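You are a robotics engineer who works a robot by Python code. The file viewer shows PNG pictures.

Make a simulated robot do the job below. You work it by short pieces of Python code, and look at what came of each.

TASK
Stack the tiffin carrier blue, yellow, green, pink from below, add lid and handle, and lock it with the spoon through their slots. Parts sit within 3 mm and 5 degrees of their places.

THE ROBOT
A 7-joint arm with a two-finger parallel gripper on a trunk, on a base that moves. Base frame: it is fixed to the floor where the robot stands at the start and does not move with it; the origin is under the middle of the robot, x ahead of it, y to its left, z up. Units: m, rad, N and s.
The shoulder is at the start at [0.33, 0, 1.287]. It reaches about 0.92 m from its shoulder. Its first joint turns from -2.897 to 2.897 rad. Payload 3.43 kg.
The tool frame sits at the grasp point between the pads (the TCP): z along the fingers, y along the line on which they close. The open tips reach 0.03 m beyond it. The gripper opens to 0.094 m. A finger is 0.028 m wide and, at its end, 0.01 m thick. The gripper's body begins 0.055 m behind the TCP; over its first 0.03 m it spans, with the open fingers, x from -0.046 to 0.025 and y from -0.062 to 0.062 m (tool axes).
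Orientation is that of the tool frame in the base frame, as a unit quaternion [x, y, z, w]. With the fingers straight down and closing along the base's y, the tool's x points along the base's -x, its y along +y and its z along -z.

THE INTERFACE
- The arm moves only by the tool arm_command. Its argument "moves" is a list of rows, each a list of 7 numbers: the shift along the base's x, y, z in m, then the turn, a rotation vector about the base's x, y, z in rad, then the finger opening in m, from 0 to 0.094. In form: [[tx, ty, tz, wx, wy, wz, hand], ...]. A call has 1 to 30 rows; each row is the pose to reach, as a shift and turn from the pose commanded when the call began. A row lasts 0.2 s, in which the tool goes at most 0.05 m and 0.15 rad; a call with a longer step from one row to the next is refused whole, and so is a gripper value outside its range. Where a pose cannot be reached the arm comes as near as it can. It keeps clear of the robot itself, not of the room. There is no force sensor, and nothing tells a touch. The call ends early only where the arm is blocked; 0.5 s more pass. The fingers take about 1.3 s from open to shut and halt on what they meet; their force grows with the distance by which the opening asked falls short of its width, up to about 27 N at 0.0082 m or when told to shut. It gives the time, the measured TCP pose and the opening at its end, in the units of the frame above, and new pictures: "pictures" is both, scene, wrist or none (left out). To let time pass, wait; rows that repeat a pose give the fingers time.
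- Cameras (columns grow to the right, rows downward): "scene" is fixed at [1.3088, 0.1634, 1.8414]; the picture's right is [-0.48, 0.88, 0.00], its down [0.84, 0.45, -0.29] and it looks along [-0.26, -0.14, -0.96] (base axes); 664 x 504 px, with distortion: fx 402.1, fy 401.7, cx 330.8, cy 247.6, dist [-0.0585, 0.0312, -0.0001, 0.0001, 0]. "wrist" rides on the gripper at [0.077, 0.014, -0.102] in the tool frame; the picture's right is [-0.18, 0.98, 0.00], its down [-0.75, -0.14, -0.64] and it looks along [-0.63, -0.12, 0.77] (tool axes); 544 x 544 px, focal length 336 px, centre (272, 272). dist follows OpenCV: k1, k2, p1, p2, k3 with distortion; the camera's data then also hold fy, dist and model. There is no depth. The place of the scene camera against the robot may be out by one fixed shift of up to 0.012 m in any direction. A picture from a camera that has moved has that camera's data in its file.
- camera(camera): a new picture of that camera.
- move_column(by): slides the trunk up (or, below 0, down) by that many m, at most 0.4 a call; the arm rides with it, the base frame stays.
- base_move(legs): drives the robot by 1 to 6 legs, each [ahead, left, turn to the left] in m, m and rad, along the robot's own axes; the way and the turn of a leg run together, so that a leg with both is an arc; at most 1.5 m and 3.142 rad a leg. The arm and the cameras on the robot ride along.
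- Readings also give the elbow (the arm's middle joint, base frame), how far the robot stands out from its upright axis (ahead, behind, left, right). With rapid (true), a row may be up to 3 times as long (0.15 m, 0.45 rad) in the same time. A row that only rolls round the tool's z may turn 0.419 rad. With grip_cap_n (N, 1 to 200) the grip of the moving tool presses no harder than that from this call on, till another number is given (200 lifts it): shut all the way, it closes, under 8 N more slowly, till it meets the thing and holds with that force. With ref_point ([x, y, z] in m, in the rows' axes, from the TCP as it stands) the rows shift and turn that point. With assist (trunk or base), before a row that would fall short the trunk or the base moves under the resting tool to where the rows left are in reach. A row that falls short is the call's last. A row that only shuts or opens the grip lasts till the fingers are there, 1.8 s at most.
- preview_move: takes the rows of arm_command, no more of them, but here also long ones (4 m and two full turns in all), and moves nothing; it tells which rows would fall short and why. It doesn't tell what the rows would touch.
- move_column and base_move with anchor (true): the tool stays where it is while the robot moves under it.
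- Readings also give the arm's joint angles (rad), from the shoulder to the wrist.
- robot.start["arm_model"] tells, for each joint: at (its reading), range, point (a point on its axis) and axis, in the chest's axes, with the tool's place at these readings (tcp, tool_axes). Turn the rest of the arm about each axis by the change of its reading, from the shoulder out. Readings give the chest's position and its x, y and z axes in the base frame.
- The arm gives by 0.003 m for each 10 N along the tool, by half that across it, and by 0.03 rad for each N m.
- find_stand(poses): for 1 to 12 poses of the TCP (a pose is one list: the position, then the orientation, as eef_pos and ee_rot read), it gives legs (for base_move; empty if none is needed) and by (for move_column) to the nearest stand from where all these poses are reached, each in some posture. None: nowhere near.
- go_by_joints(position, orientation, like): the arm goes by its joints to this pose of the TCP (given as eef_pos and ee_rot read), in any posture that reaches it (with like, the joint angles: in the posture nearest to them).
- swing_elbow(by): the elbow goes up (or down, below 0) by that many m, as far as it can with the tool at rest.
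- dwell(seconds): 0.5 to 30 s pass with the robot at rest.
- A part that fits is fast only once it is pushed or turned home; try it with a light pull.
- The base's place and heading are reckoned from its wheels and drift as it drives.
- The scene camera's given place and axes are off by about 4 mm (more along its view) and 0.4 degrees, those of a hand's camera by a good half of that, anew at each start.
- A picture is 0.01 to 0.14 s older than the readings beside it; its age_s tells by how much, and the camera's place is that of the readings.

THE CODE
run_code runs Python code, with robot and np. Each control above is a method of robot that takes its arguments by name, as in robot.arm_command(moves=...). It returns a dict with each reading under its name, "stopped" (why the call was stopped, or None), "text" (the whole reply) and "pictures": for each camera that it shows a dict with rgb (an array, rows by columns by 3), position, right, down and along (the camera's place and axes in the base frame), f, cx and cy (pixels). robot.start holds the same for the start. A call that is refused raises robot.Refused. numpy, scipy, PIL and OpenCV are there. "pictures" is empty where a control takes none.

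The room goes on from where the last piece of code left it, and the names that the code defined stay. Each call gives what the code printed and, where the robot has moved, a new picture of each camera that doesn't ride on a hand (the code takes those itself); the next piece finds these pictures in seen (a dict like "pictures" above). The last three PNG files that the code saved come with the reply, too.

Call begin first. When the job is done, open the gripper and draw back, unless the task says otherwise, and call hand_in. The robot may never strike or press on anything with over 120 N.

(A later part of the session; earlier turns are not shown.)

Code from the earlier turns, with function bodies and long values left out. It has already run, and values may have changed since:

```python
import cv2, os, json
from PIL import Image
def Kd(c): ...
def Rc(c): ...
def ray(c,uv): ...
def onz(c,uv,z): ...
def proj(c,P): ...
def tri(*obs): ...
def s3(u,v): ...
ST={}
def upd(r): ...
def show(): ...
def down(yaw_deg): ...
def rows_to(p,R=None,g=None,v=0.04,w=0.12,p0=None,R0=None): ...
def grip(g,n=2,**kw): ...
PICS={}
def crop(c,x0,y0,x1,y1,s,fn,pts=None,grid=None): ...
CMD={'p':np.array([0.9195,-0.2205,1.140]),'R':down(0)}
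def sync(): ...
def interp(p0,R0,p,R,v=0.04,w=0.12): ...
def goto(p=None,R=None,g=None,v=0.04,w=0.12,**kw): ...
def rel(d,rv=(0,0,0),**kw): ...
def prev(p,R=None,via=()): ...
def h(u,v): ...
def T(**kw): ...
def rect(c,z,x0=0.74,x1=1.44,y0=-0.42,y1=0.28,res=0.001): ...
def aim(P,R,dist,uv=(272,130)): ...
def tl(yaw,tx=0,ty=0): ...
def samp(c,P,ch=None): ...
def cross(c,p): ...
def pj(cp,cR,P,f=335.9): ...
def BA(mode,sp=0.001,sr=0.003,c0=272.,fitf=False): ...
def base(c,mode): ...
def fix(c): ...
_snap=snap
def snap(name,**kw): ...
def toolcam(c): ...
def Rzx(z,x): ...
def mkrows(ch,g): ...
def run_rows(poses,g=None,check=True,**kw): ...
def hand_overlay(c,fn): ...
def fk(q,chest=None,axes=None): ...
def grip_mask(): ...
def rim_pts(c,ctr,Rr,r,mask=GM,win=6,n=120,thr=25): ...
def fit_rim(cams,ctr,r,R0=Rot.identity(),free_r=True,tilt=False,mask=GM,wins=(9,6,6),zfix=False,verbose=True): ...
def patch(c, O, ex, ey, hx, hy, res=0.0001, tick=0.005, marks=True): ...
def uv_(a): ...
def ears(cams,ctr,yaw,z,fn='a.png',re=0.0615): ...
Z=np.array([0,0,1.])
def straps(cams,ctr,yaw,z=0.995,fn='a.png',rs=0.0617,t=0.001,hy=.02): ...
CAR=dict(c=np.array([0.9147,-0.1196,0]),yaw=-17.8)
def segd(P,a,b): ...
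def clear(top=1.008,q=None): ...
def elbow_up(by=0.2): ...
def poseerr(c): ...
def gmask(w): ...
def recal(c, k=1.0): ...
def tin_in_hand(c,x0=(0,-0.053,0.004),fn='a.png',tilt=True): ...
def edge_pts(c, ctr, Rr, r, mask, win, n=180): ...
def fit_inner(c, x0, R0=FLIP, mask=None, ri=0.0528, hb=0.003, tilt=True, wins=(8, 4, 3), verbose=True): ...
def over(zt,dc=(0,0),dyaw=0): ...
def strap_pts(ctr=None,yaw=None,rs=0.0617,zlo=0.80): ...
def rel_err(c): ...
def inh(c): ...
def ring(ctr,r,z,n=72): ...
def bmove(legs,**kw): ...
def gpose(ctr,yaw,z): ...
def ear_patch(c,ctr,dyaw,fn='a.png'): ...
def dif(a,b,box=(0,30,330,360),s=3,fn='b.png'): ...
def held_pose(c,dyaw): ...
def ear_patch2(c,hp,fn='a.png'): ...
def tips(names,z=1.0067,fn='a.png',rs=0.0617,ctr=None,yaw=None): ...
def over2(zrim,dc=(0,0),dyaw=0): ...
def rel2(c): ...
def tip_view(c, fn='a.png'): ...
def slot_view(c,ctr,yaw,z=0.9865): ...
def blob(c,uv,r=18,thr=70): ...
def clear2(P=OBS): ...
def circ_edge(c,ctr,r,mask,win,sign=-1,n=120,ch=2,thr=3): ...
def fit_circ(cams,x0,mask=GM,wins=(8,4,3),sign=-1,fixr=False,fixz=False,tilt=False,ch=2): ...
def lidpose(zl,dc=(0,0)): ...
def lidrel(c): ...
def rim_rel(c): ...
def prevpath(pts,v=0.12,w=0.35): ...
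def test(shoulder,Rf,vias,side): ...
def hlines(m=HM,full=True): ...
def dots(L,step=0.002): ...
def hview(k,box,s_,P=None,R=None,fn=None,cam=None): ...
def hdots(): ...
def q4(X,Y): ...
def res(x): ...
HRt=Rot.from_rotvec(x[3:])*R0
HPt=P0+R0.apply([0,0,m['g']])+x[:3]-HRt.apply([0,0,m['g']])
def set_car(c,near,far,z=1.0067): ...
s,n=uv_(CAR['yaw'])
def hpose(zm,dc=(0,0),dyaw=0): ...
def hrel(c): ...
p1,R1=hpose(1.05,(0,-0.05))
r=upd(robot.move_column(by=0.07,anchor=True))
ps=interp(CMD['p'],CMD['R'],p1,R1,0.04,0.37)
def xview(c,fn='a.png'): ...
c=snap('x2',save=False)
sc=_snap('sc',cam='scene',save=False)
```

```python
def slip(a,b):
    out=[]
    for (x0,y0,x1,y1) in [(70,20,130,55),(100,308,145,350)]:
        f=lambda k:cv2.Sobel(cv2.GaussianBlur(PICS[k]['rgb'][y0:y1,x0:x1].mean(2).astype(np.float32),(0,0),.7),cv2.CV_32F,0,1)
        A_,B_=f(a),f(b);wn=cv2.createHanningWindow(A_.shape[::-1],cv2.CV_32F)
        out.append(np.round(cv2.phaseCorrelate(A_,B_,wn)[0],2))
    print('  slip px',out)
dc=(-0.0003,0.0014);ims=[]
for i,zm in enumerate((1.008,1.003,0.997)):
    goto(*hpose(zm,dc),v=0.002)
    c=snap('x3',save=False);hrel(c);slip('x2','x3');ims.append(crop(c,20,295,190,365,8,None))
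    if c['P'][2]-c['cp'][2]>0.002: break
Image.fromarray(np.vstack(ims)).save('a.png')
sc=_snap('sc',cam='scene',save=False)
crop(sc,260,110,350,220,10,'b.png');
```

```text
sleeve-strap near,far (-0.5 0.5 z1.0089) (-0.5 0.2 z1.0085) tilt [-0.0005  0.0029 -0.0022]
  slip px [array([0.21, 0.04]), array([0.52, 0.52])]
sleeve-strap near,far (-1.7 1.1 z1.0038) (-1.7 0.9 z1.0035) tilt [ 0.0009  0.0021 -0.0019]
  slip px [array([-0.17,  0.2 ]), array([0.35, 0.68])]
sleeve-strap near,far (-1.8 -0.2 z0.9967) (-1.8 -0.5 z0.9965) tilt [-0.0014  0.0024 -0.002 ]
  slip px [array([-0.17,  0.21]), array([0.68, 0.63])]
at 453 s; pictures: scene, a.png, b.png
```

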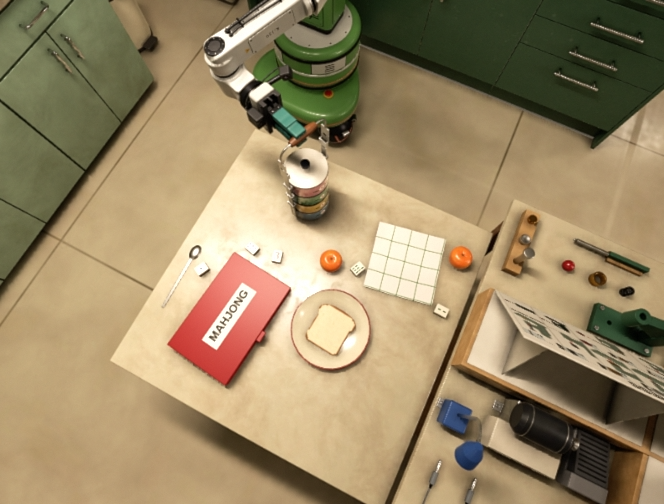

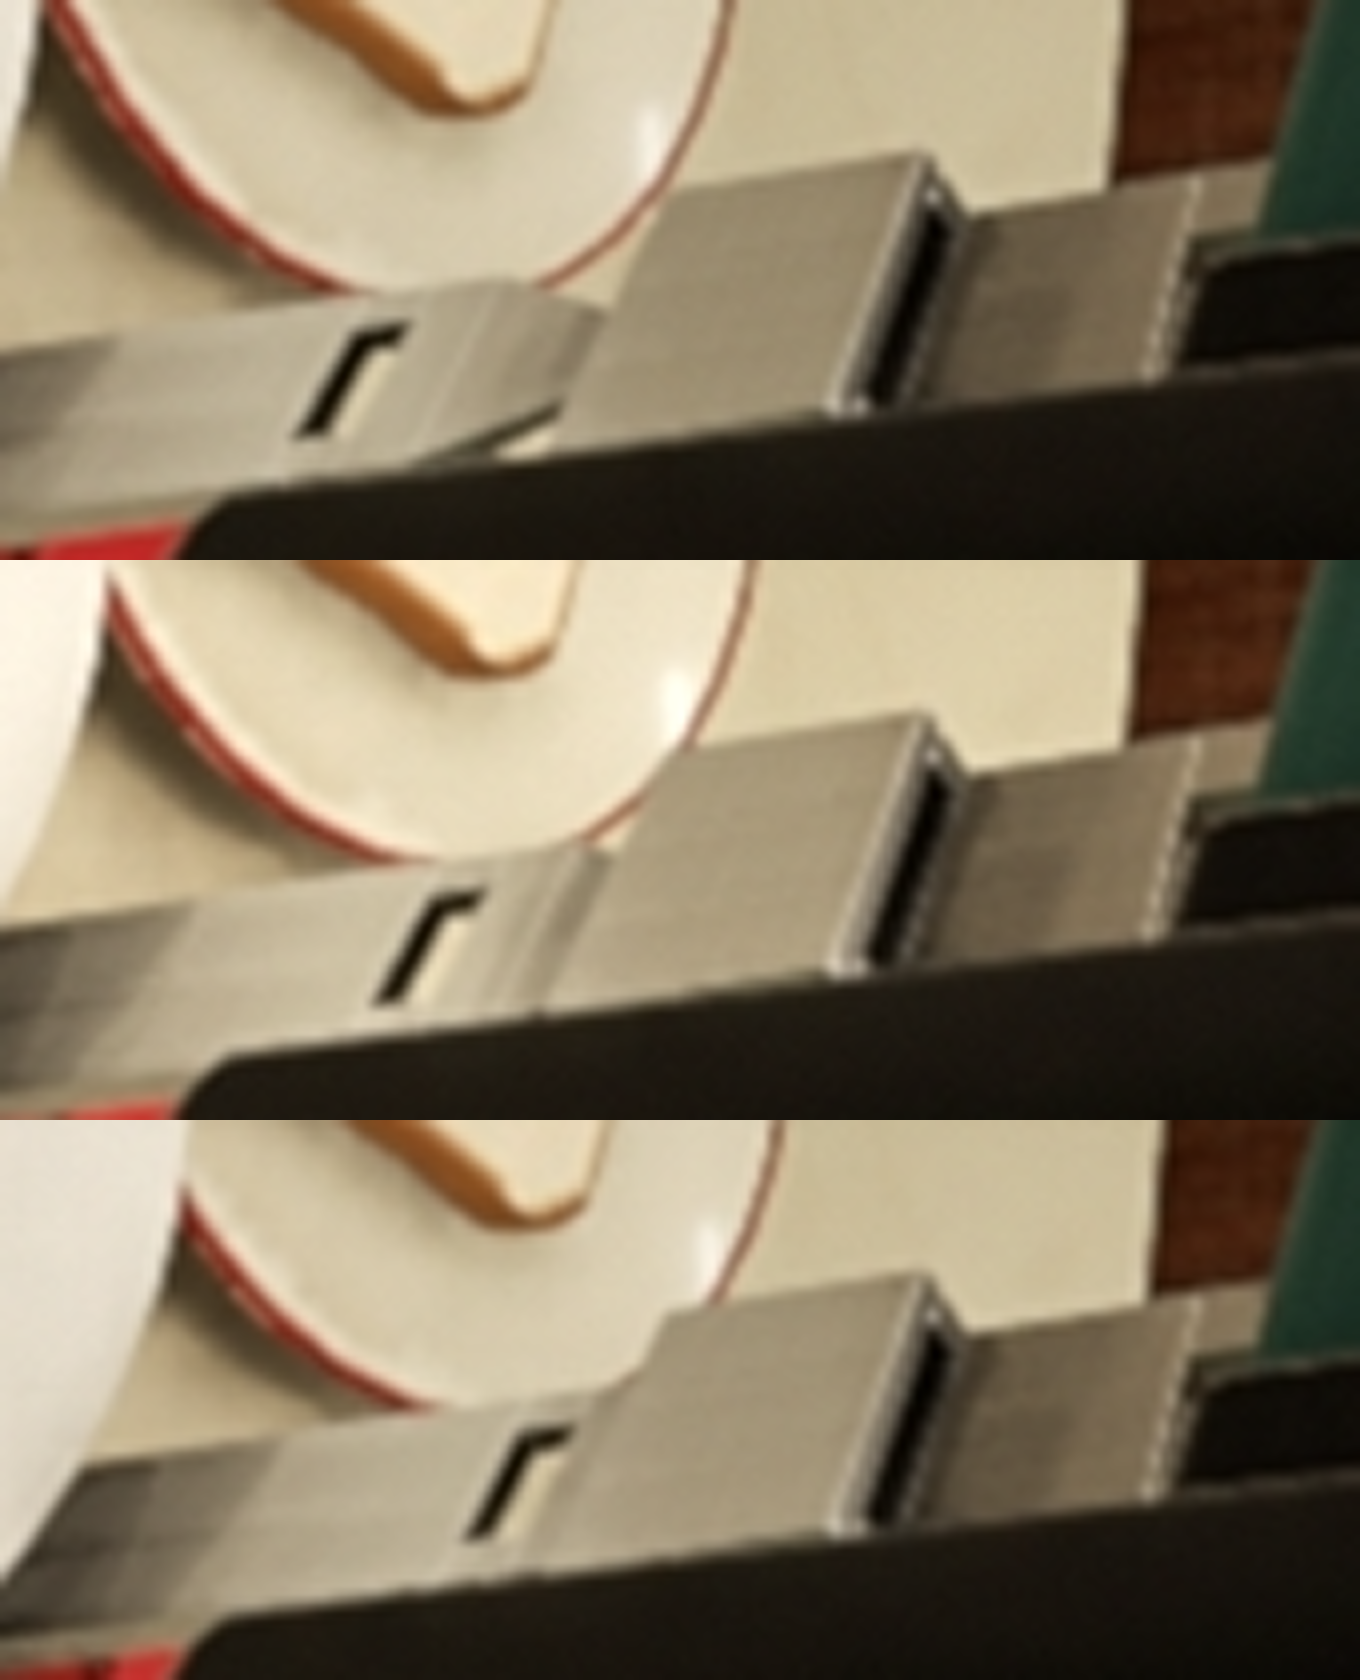

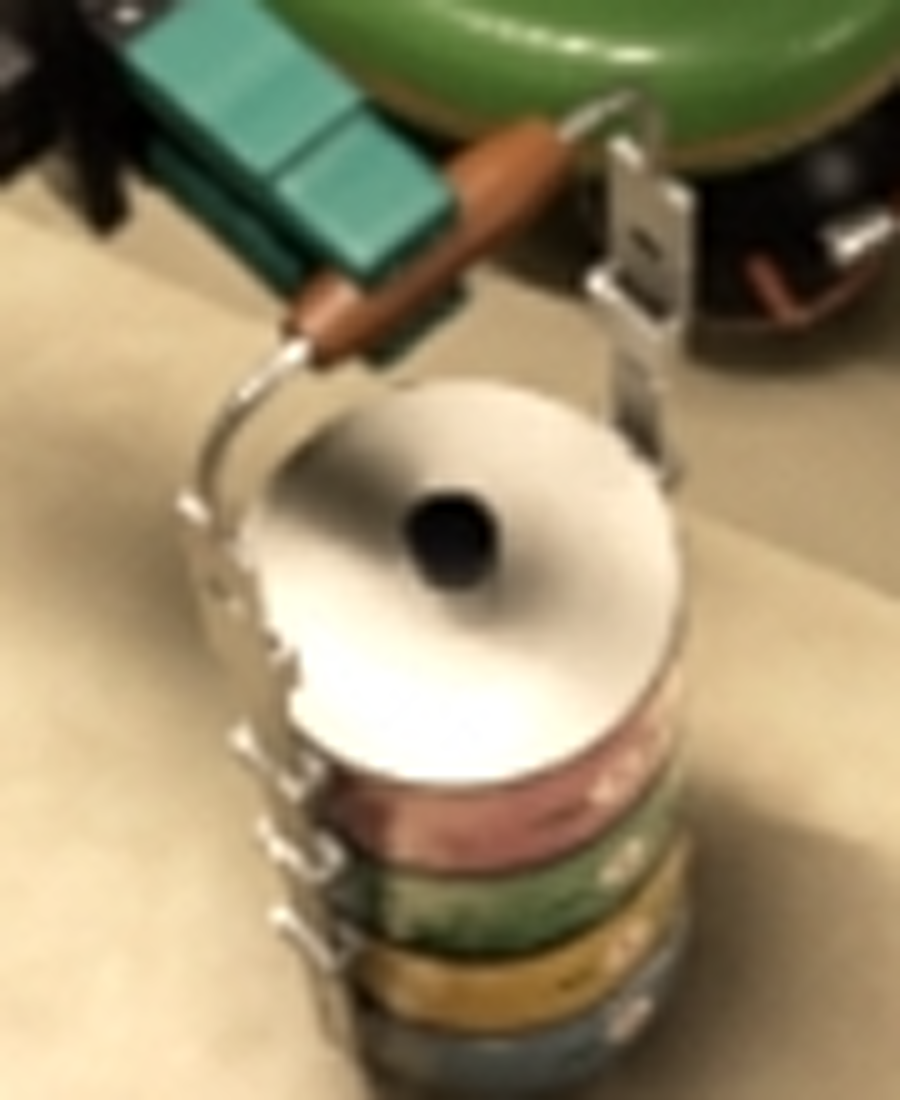

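```python
dc=(0.0008,0.0012);ims=[]
for i,zm in enumerate((0.988,0.975,0.96)):
    goto(*hpose(zm,dc),v=0.003)
    c=snap('x4',save=False);hrel(c);slip('x2','x4');ims.append(crop(c,20,295,190,365,8,None))
    if c['P'][2]-c['cp'][2]>0.002: break
Image.fromarray(np.vstack(ims)).save('a.png')
sc=_snap('sc',cam='scene',save=False)
crop(sc,260,110,350,220,10,'b.png');crop(c,0,0,200,120,6,'c.png');
```

```text
sleeve-strap near,far (-0.5 0.1 z0.9882) (-0.5 -0.1 z0.9880) tilt [-0.      0.0013 -0.0018]
  slip px [array([-0.19,  0.13]), array([0.4 , 0.45])]
sleeve-strap near,far (0.1 1.3 z0.9760) (0.1 1.3 z0.9759) tilt [0.0031 0.0004 0.0003]
  slip px [array([-0.38, -0.16]), array([-0.44, -0.14])]
sleeve-strap near,far (-0.1 2.0 z0.9609) (-0.1 2.1 z0.9607) tilt [0.0039 0.0003 0.0006]
  slip px [array([-0.57, -0.59]), array([-0.88,  0.51])]
at 460 s; pictures: scene, a.png, b.png, c.png
```

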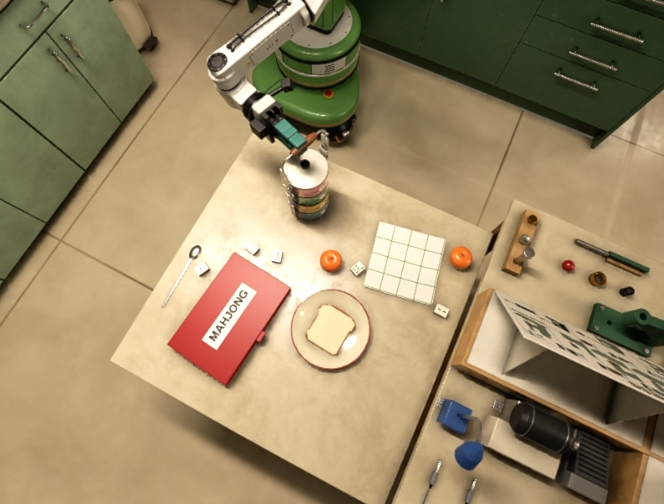

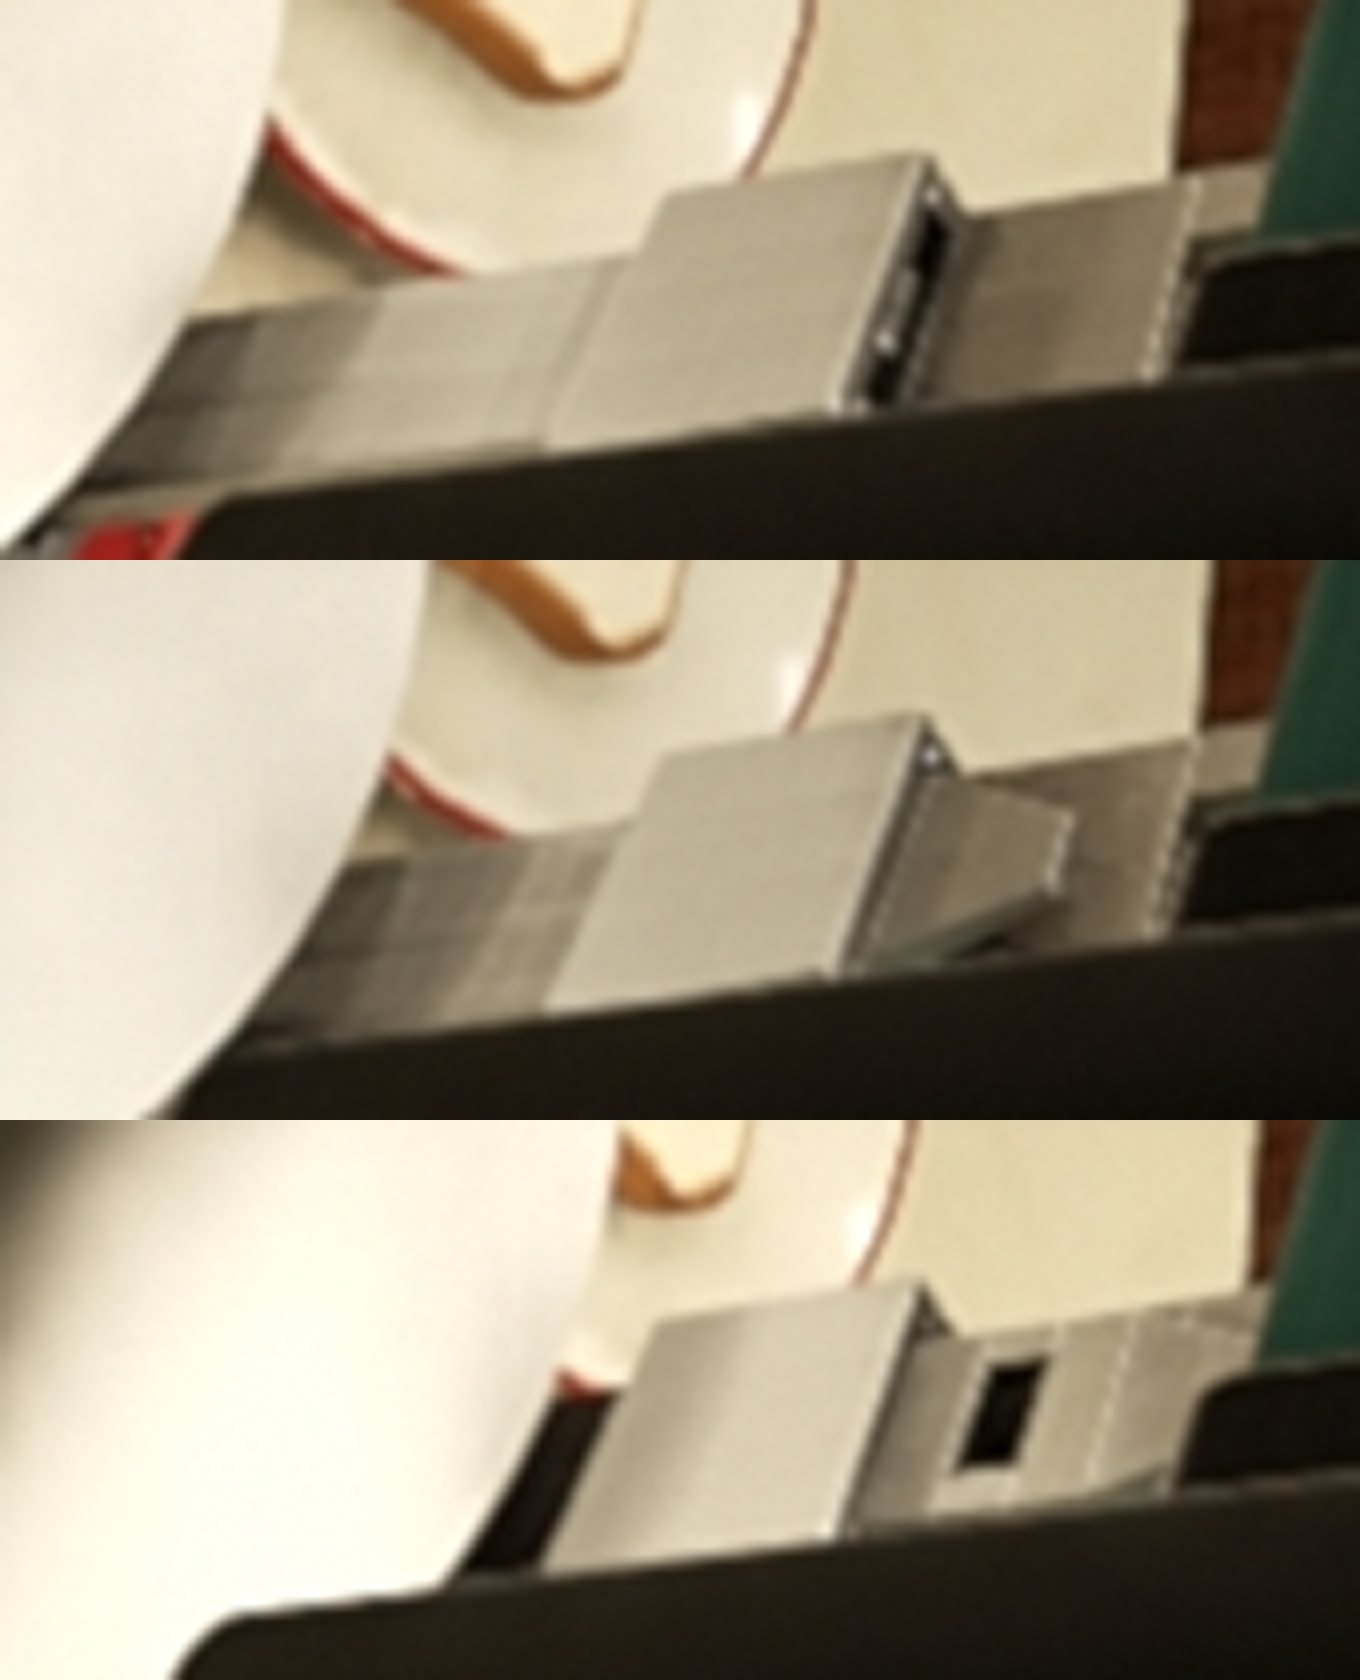

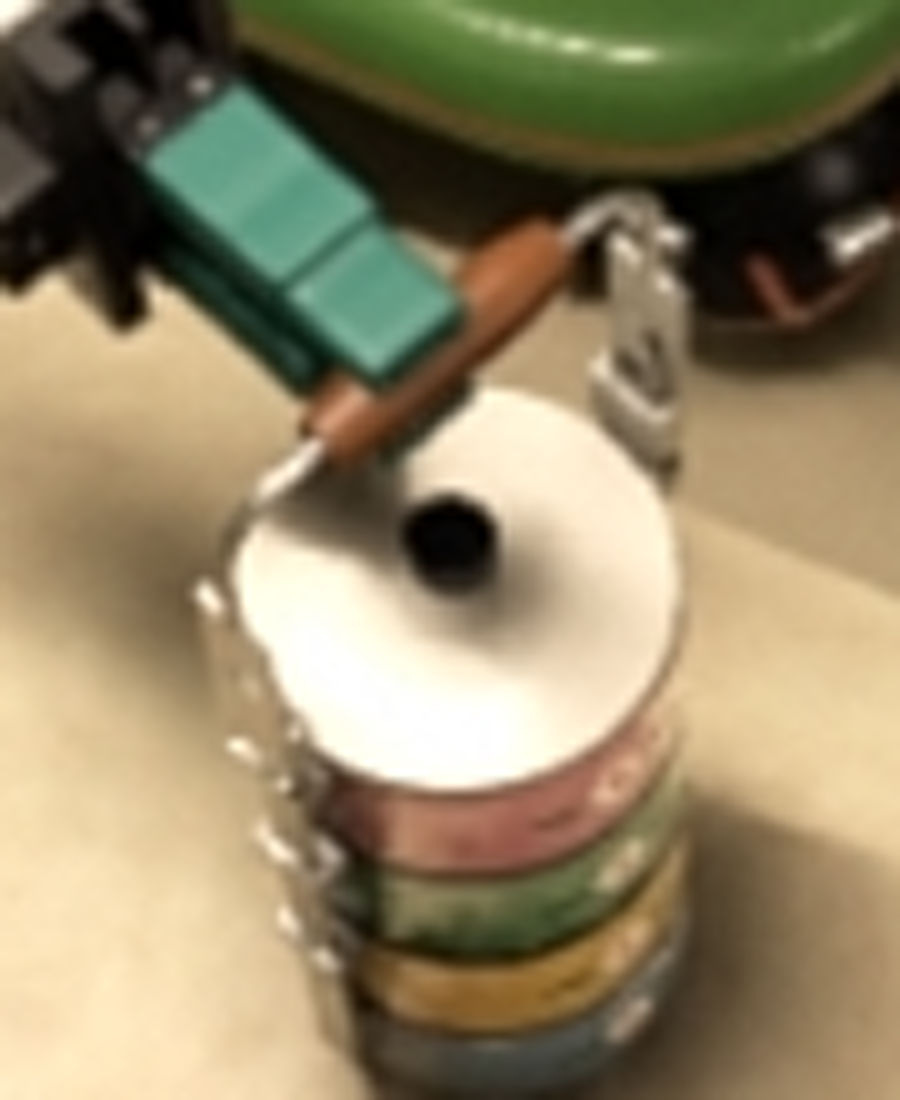

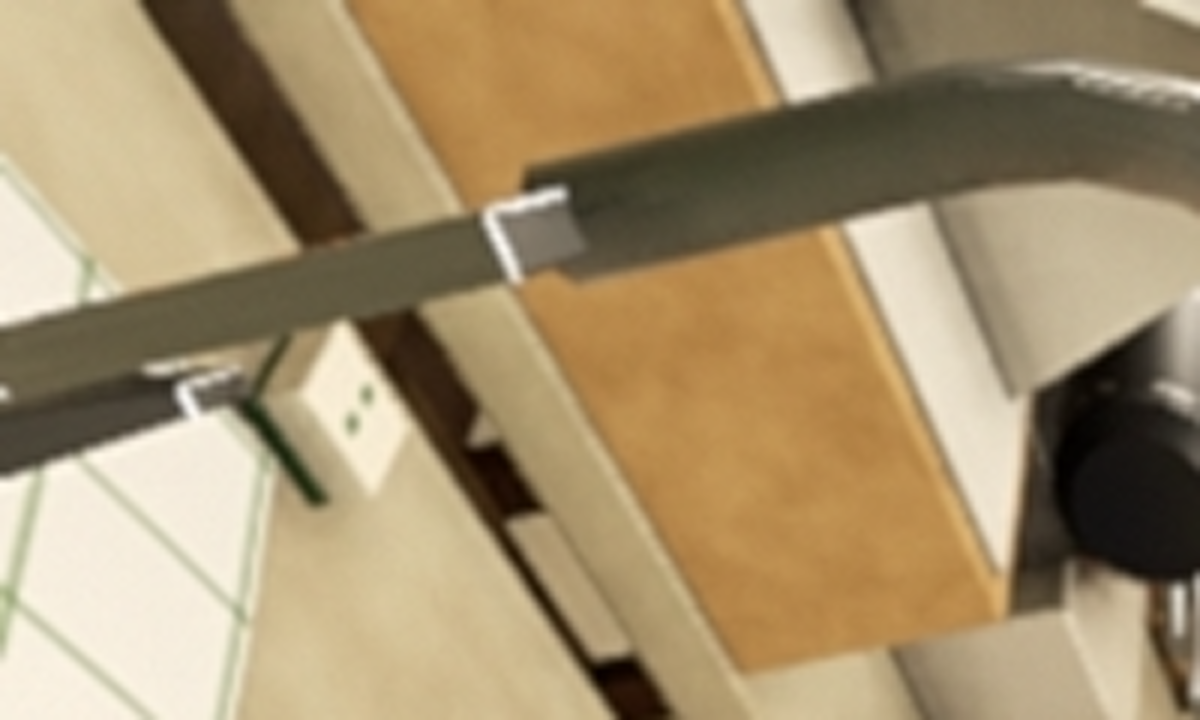

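```python
dc=(0.0004,-0.0005)
for i,zm in enumerate((0.952,0.948,0.9455,0.9435,0.942)):
    goto(*hpose(zm,dc),v=0.003)
    c=snap('x5',save=False);print(zm,end=' ');hrel(c);slip('x2','x5')
    if c['P'][2]-c['cp'][2]>0.0025: break
sc=_snap('sc',cam='scene',save=False)
crop(sc,260,110,350,220,10,'b.png');Image.fromarray(c['rgb']).resize((1088,1088),Image.BICUBIC).save('a.png')
```

```text
0.952 sleeve-strap near,far (-1.5 1.2 z0.9552) (-1.5 1.0 z0.9544) tilt [ 0.0116  0.0023 -0.0017]
  slip px [array([-0.47, -0.62]), array([-1.04,  0.72])]
at 462 s; pictures: scene, b.png, a.png
```

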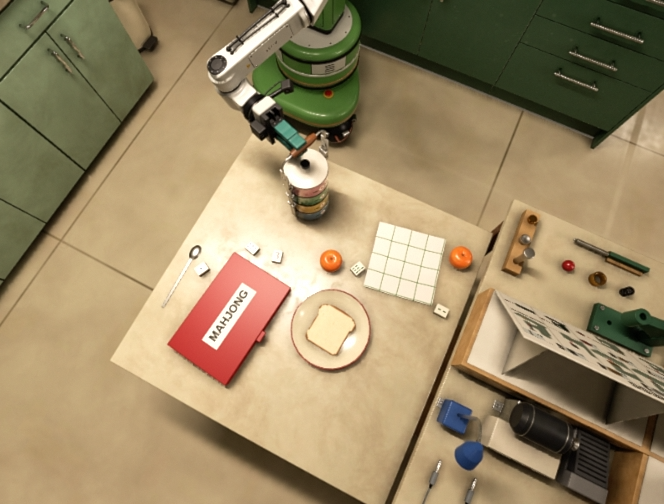

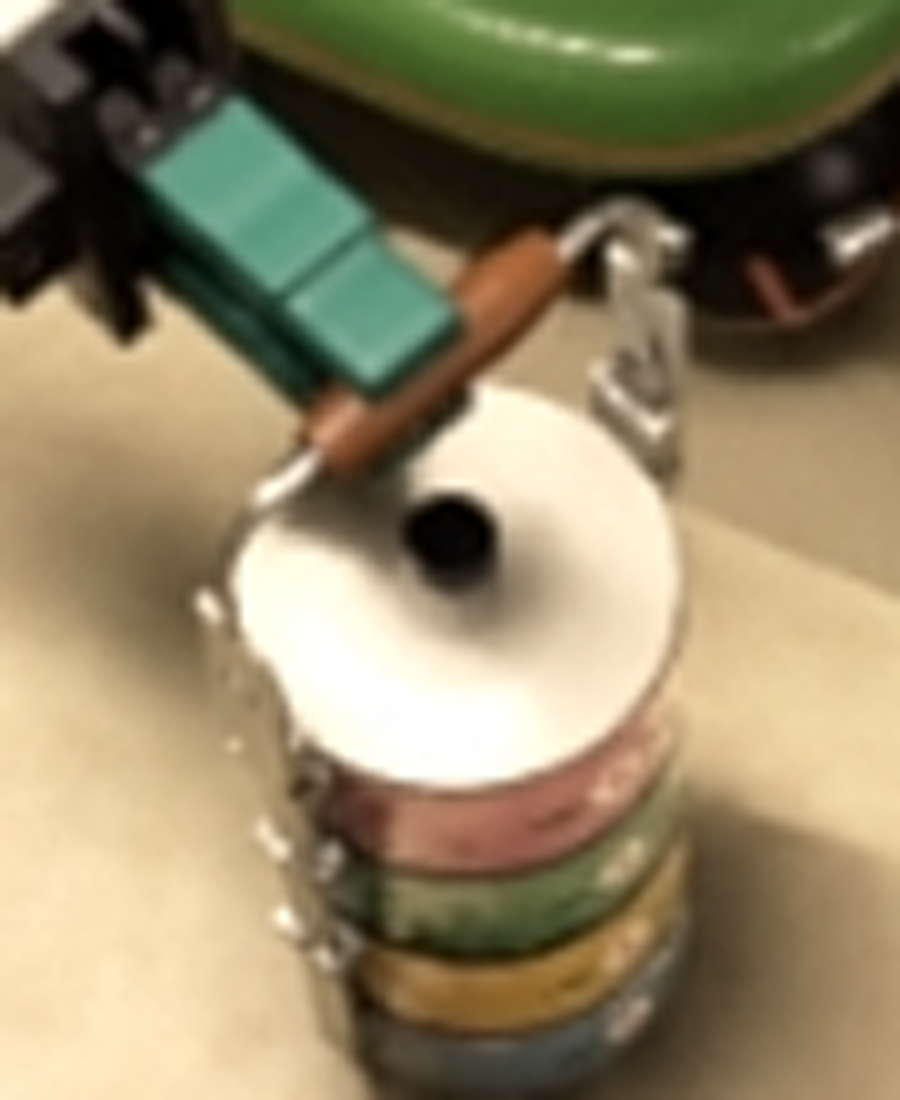

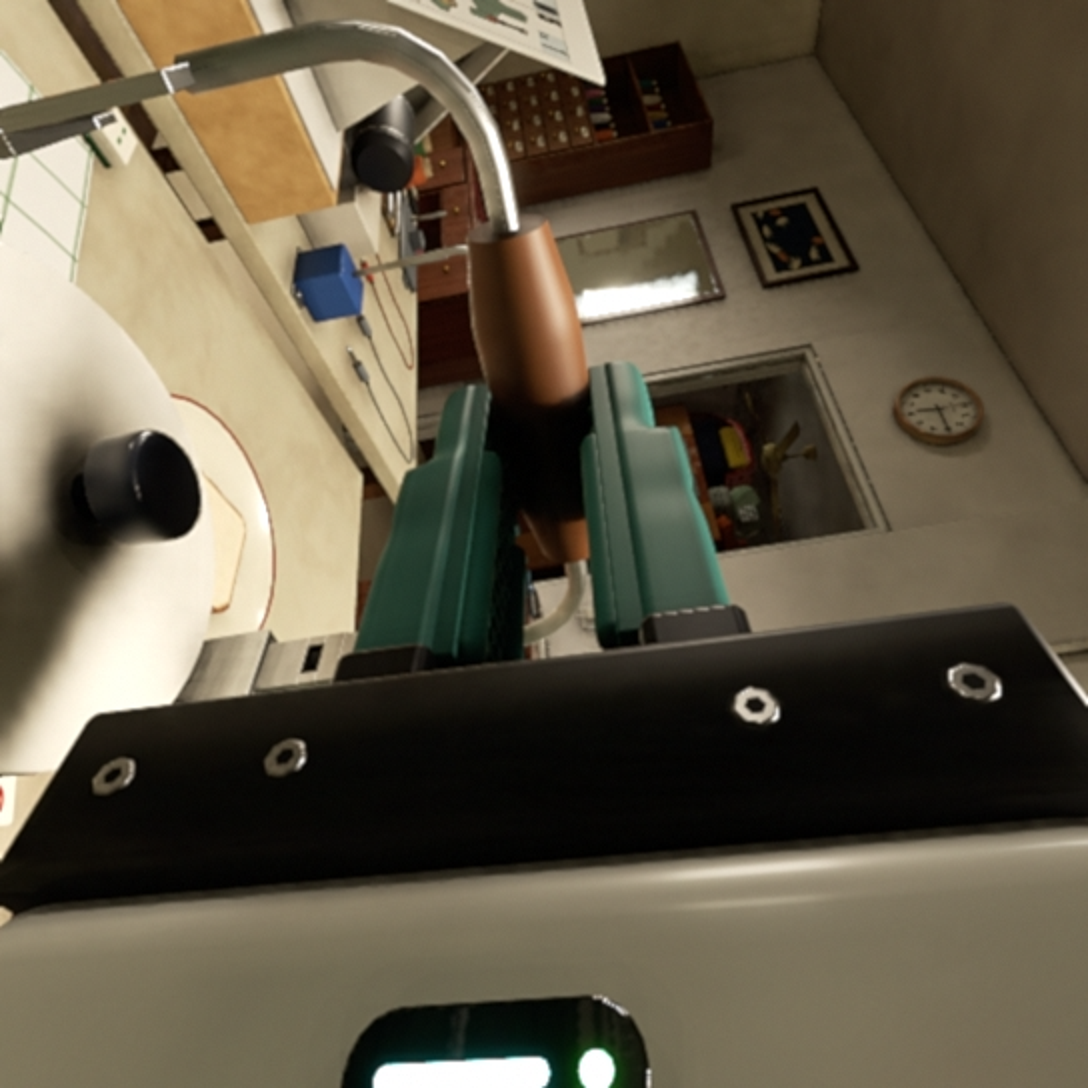

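```python
i0=crop(c,60,295,190,365,10,None)
goto(*hpose(0.949,dc),v=0.003)
c=snap('x6',save=False);hrel(c);slip('x2','x6');show()
Image.fromarray(np.vstack([i0,crop(c,60,295,190,365,10,None)])).save('a.png')
```

```text
err [-0.0011  0.0002  0.0056] [ 0.0143  0.0034 -0.0025]
sleeve-strap near,far (-1.7 1.4 z0.9551) (-1.7 1.2 z0.9541) tilt [ 0.0163  0.0031 -0.0018]
  slip px [array([-0.45, -0.61]), array([-0.88,  0.8 ])]
t 462.6 p [ 0.9219 -0.1549  1.0605] q [0.117  0.6818 0.7118 0.122 ] w 0.0185 
 j [-1.37, 1.194, 1.862, 1.686, 0.436, -1.679, -0.222] elbow [0.5649, -0.2537, 1.2047] base [0.1266, -0.5683, -0.026] chest [0.4556, -0.5765, 1.3493]
at 463 s; pictures: scene, a.png
```

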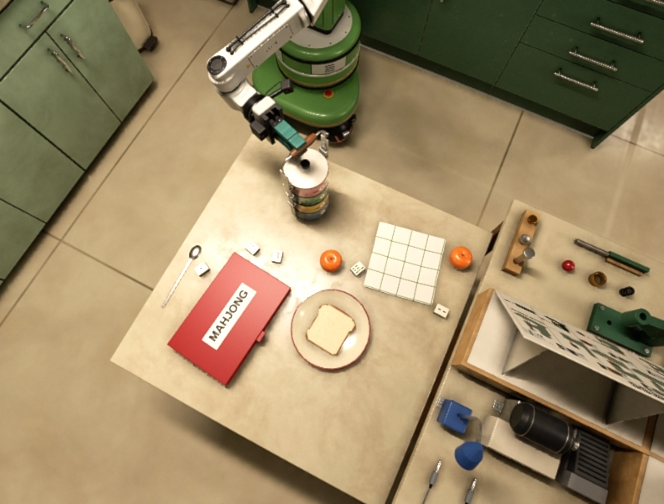

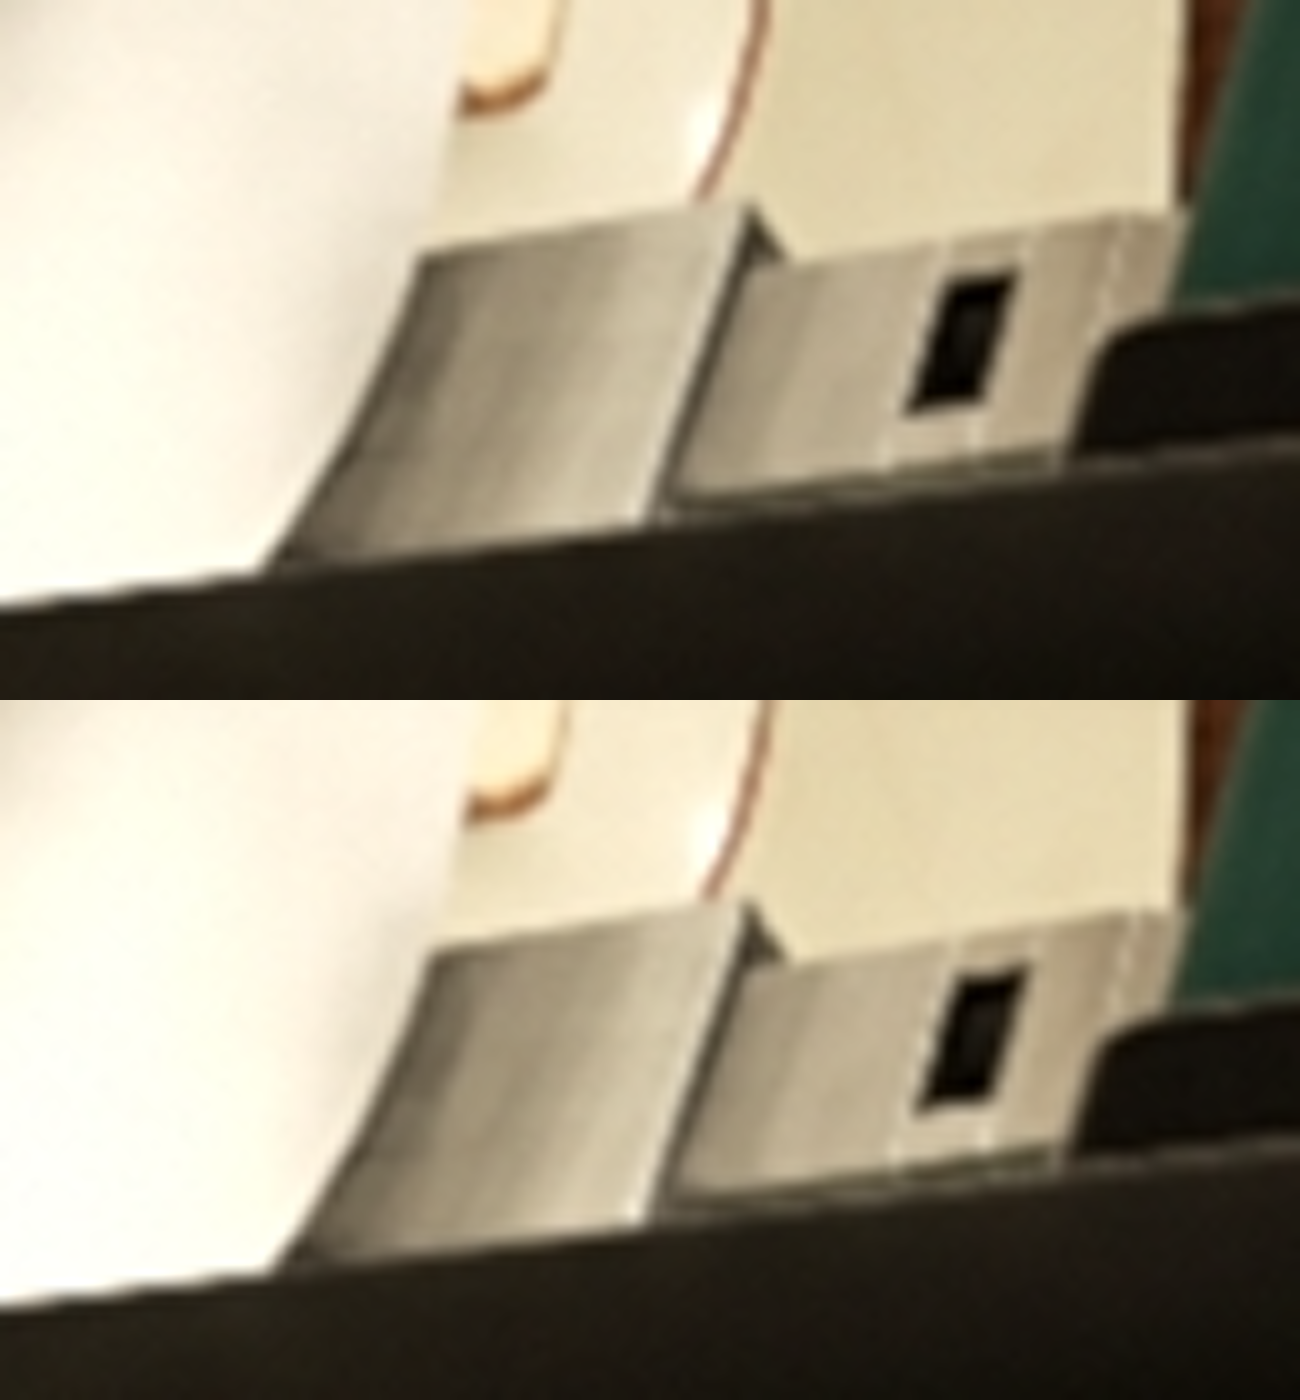

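```python
def near_view(c,z=1.0067):
    tc=toolcam(c);ex,ey,ez=HRt.as_matrix().T
    zt=(HRt.inv().apply(c['R'].inv().apply(np.array([*(CAR['c']-0.0617*s)[:2],z])-c['P'])-HPt))[2]
    return patch(tc,HPt+ex*0.0617+ez*zt,ez,-ex,.020,.008,res=0.00004,tick=0.002)
i0=near_view(c)
goto(*hpose(0.959,dc),v=0.003)
c=snap('x7',save=False);hrel(c);i1=near_view(c)
dc=(-0.0014,-0.0005)
goto(*hpose(0.959,dc),v=0.003)
c=snap('x8',save=False);hrel(c);i2=near_view(c)
Image.fromarray(np.vstack([i0,i1,i2])).save('a.png')
```

```text
sleeve-strap near,far (1.0 0.4 z0.9587) (1.0 0.4 z0.9587) tilt [ 0.007  -0.0018 -0.0003]
sleeve-strap near,far (-0.2 0.0 z0.9589) (-0.2 -0.1 z0.9593) tilt [ 0.0042 -0.0046 -0.0013]
at 466 s; pictures: scene, a.png
```

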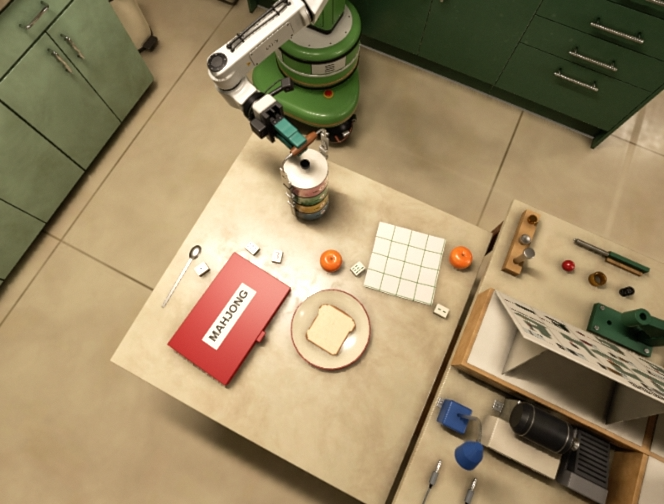

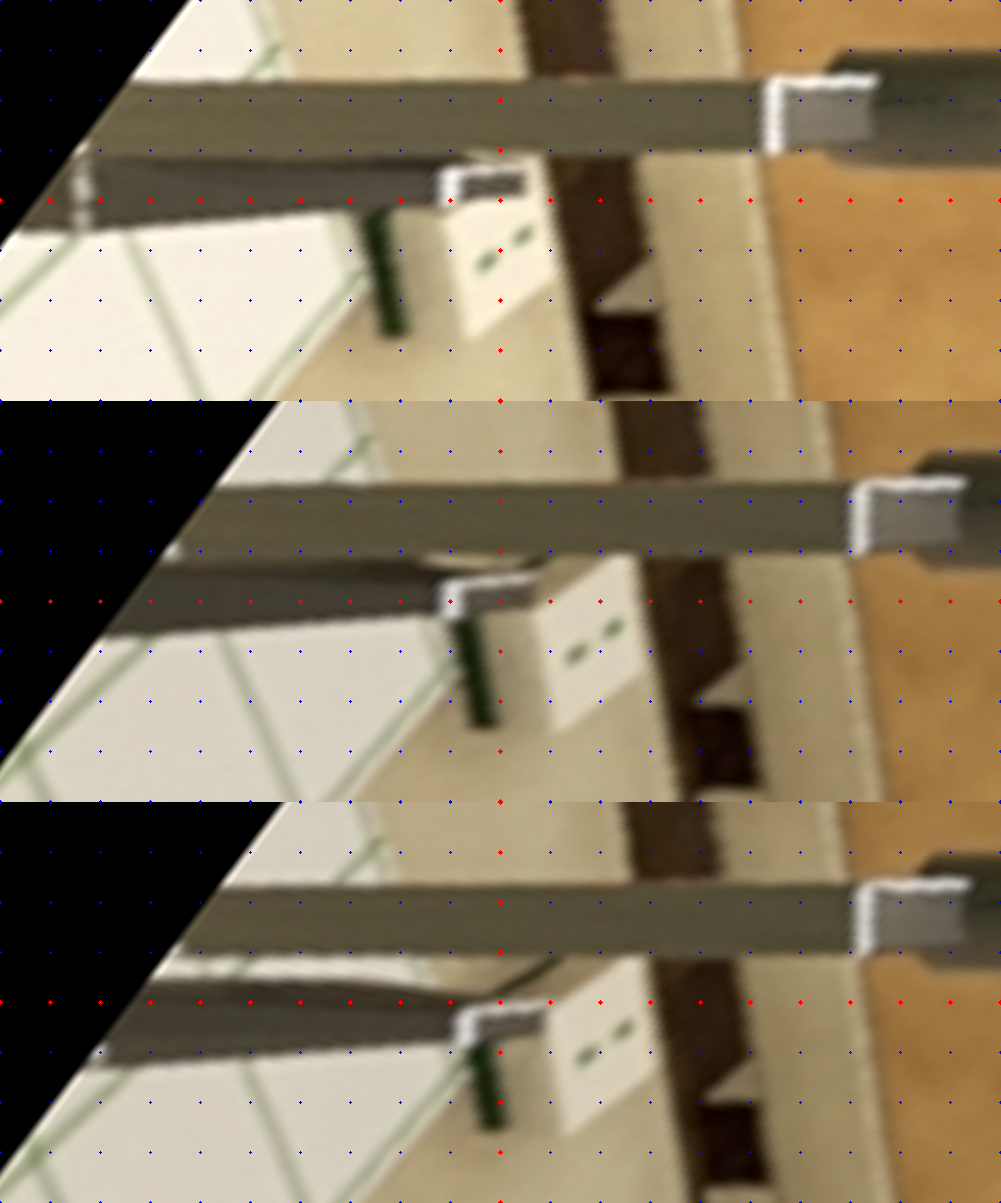

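```python
dc=(-0.0016,-0.0005);ims=[]
for zm in (0.9545,0.951):
    goto(*hpose(zm,dc),v=0.0025)
    c=snap('x9',save=False);print(zm,end=' ');hrel(c);ims.append(near_view(c))
    if c['P'][2]-c['cp'][2]>0.0025: break
Image.fromarray(np.vstack(ims)).save('a.png');crop(c,60,295,190,365,10,'b.png');
```

```text
0.9545 sleeve-strap near,far (0.7 -0.2 z0.9545) (0.7 -0.4 z0.9548) tilt [ 0.0058 -0.0046 -0.0016]
0.951 sleeve-strap near,far (-0.9 0.2 z0.9512) (-0.9 -0.0 z0.9510) tilt [ 0.0049 -0.0002 -0.0017]
at 468 s; pictures: scene, a.png, b.png
```

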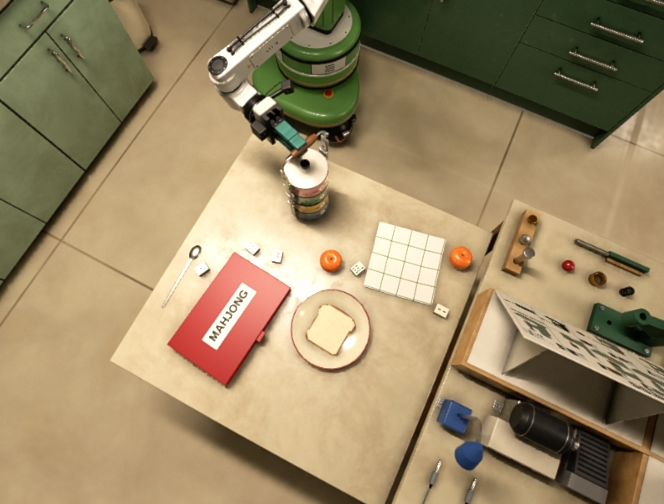

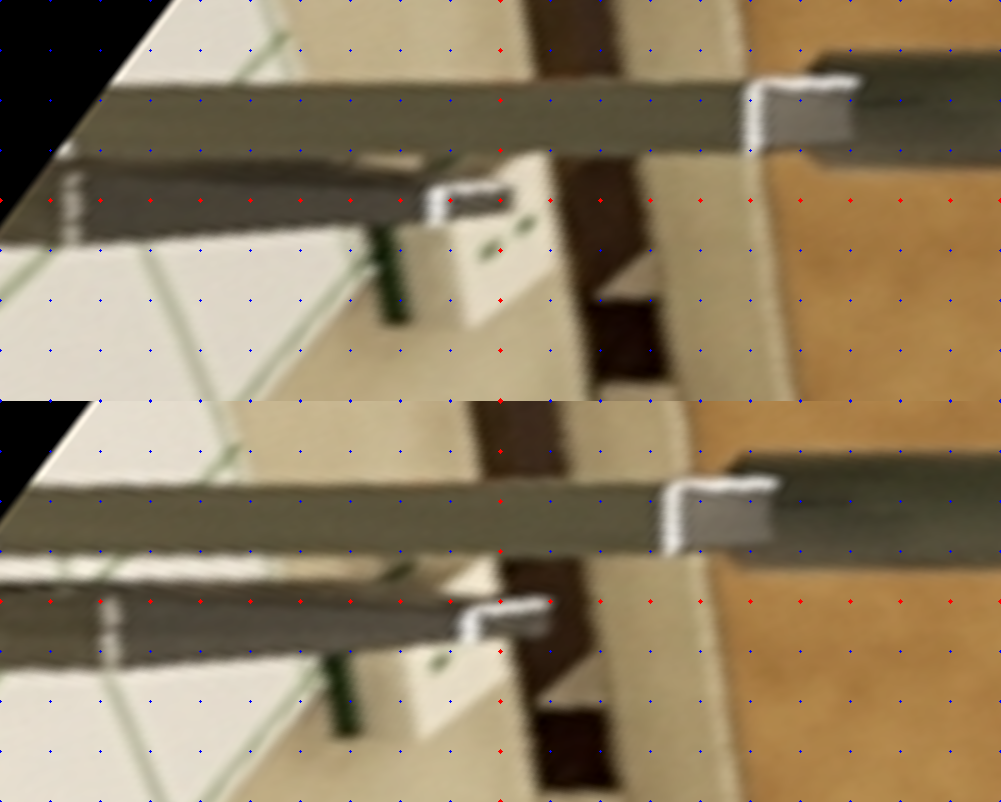

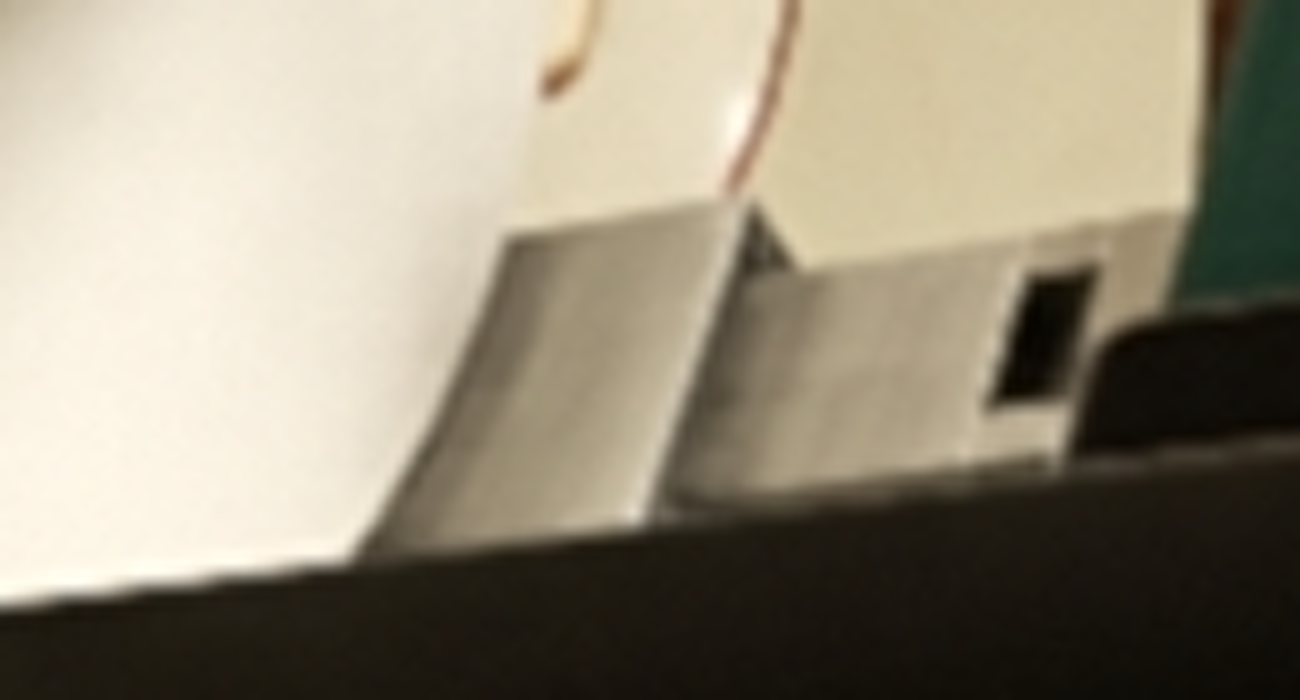

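```python
ims=[]
for zm in (0.948,0.9455,0.9435,0.9415):
    goto(*hpose(zm,dc),v=0.0025)
    c=snap('x10',save=False);print(zm,end=' ');hrel(c);ims.append(near_view(c))
    if c['P'][2]-c['cp'][2]>0.0025: break
Image.fromarray(np.vstack(ims)).save('a.png');crop(c,60,295,190,365,10,'b.png');
```

```text
0.948 sleeve-strap near,far (-1.2 0.4 z0.9483) (-1.2 0.3 z0.9484) tilt [ 0.0043 -0.0024 -0.0007]
0.9455 sleeve-strap near,far (-1.4 0.6 z0.9483) (-1.5 0.4 z0.9477) tilt [ 0.0091  0.0021 -0.0014]
err [ 0.     -0.0004  0.0041] [ 0.0139  0.0006 -0.0026]
0.9435 sleeve-strap near,far (-1.5 1.0 z0.9482) (-1.5 0.8 z0.9476) tilt [ 0.0155 -0.0002 -0.0017]
at 472 s; pictures: scene, a.png, b.png
```

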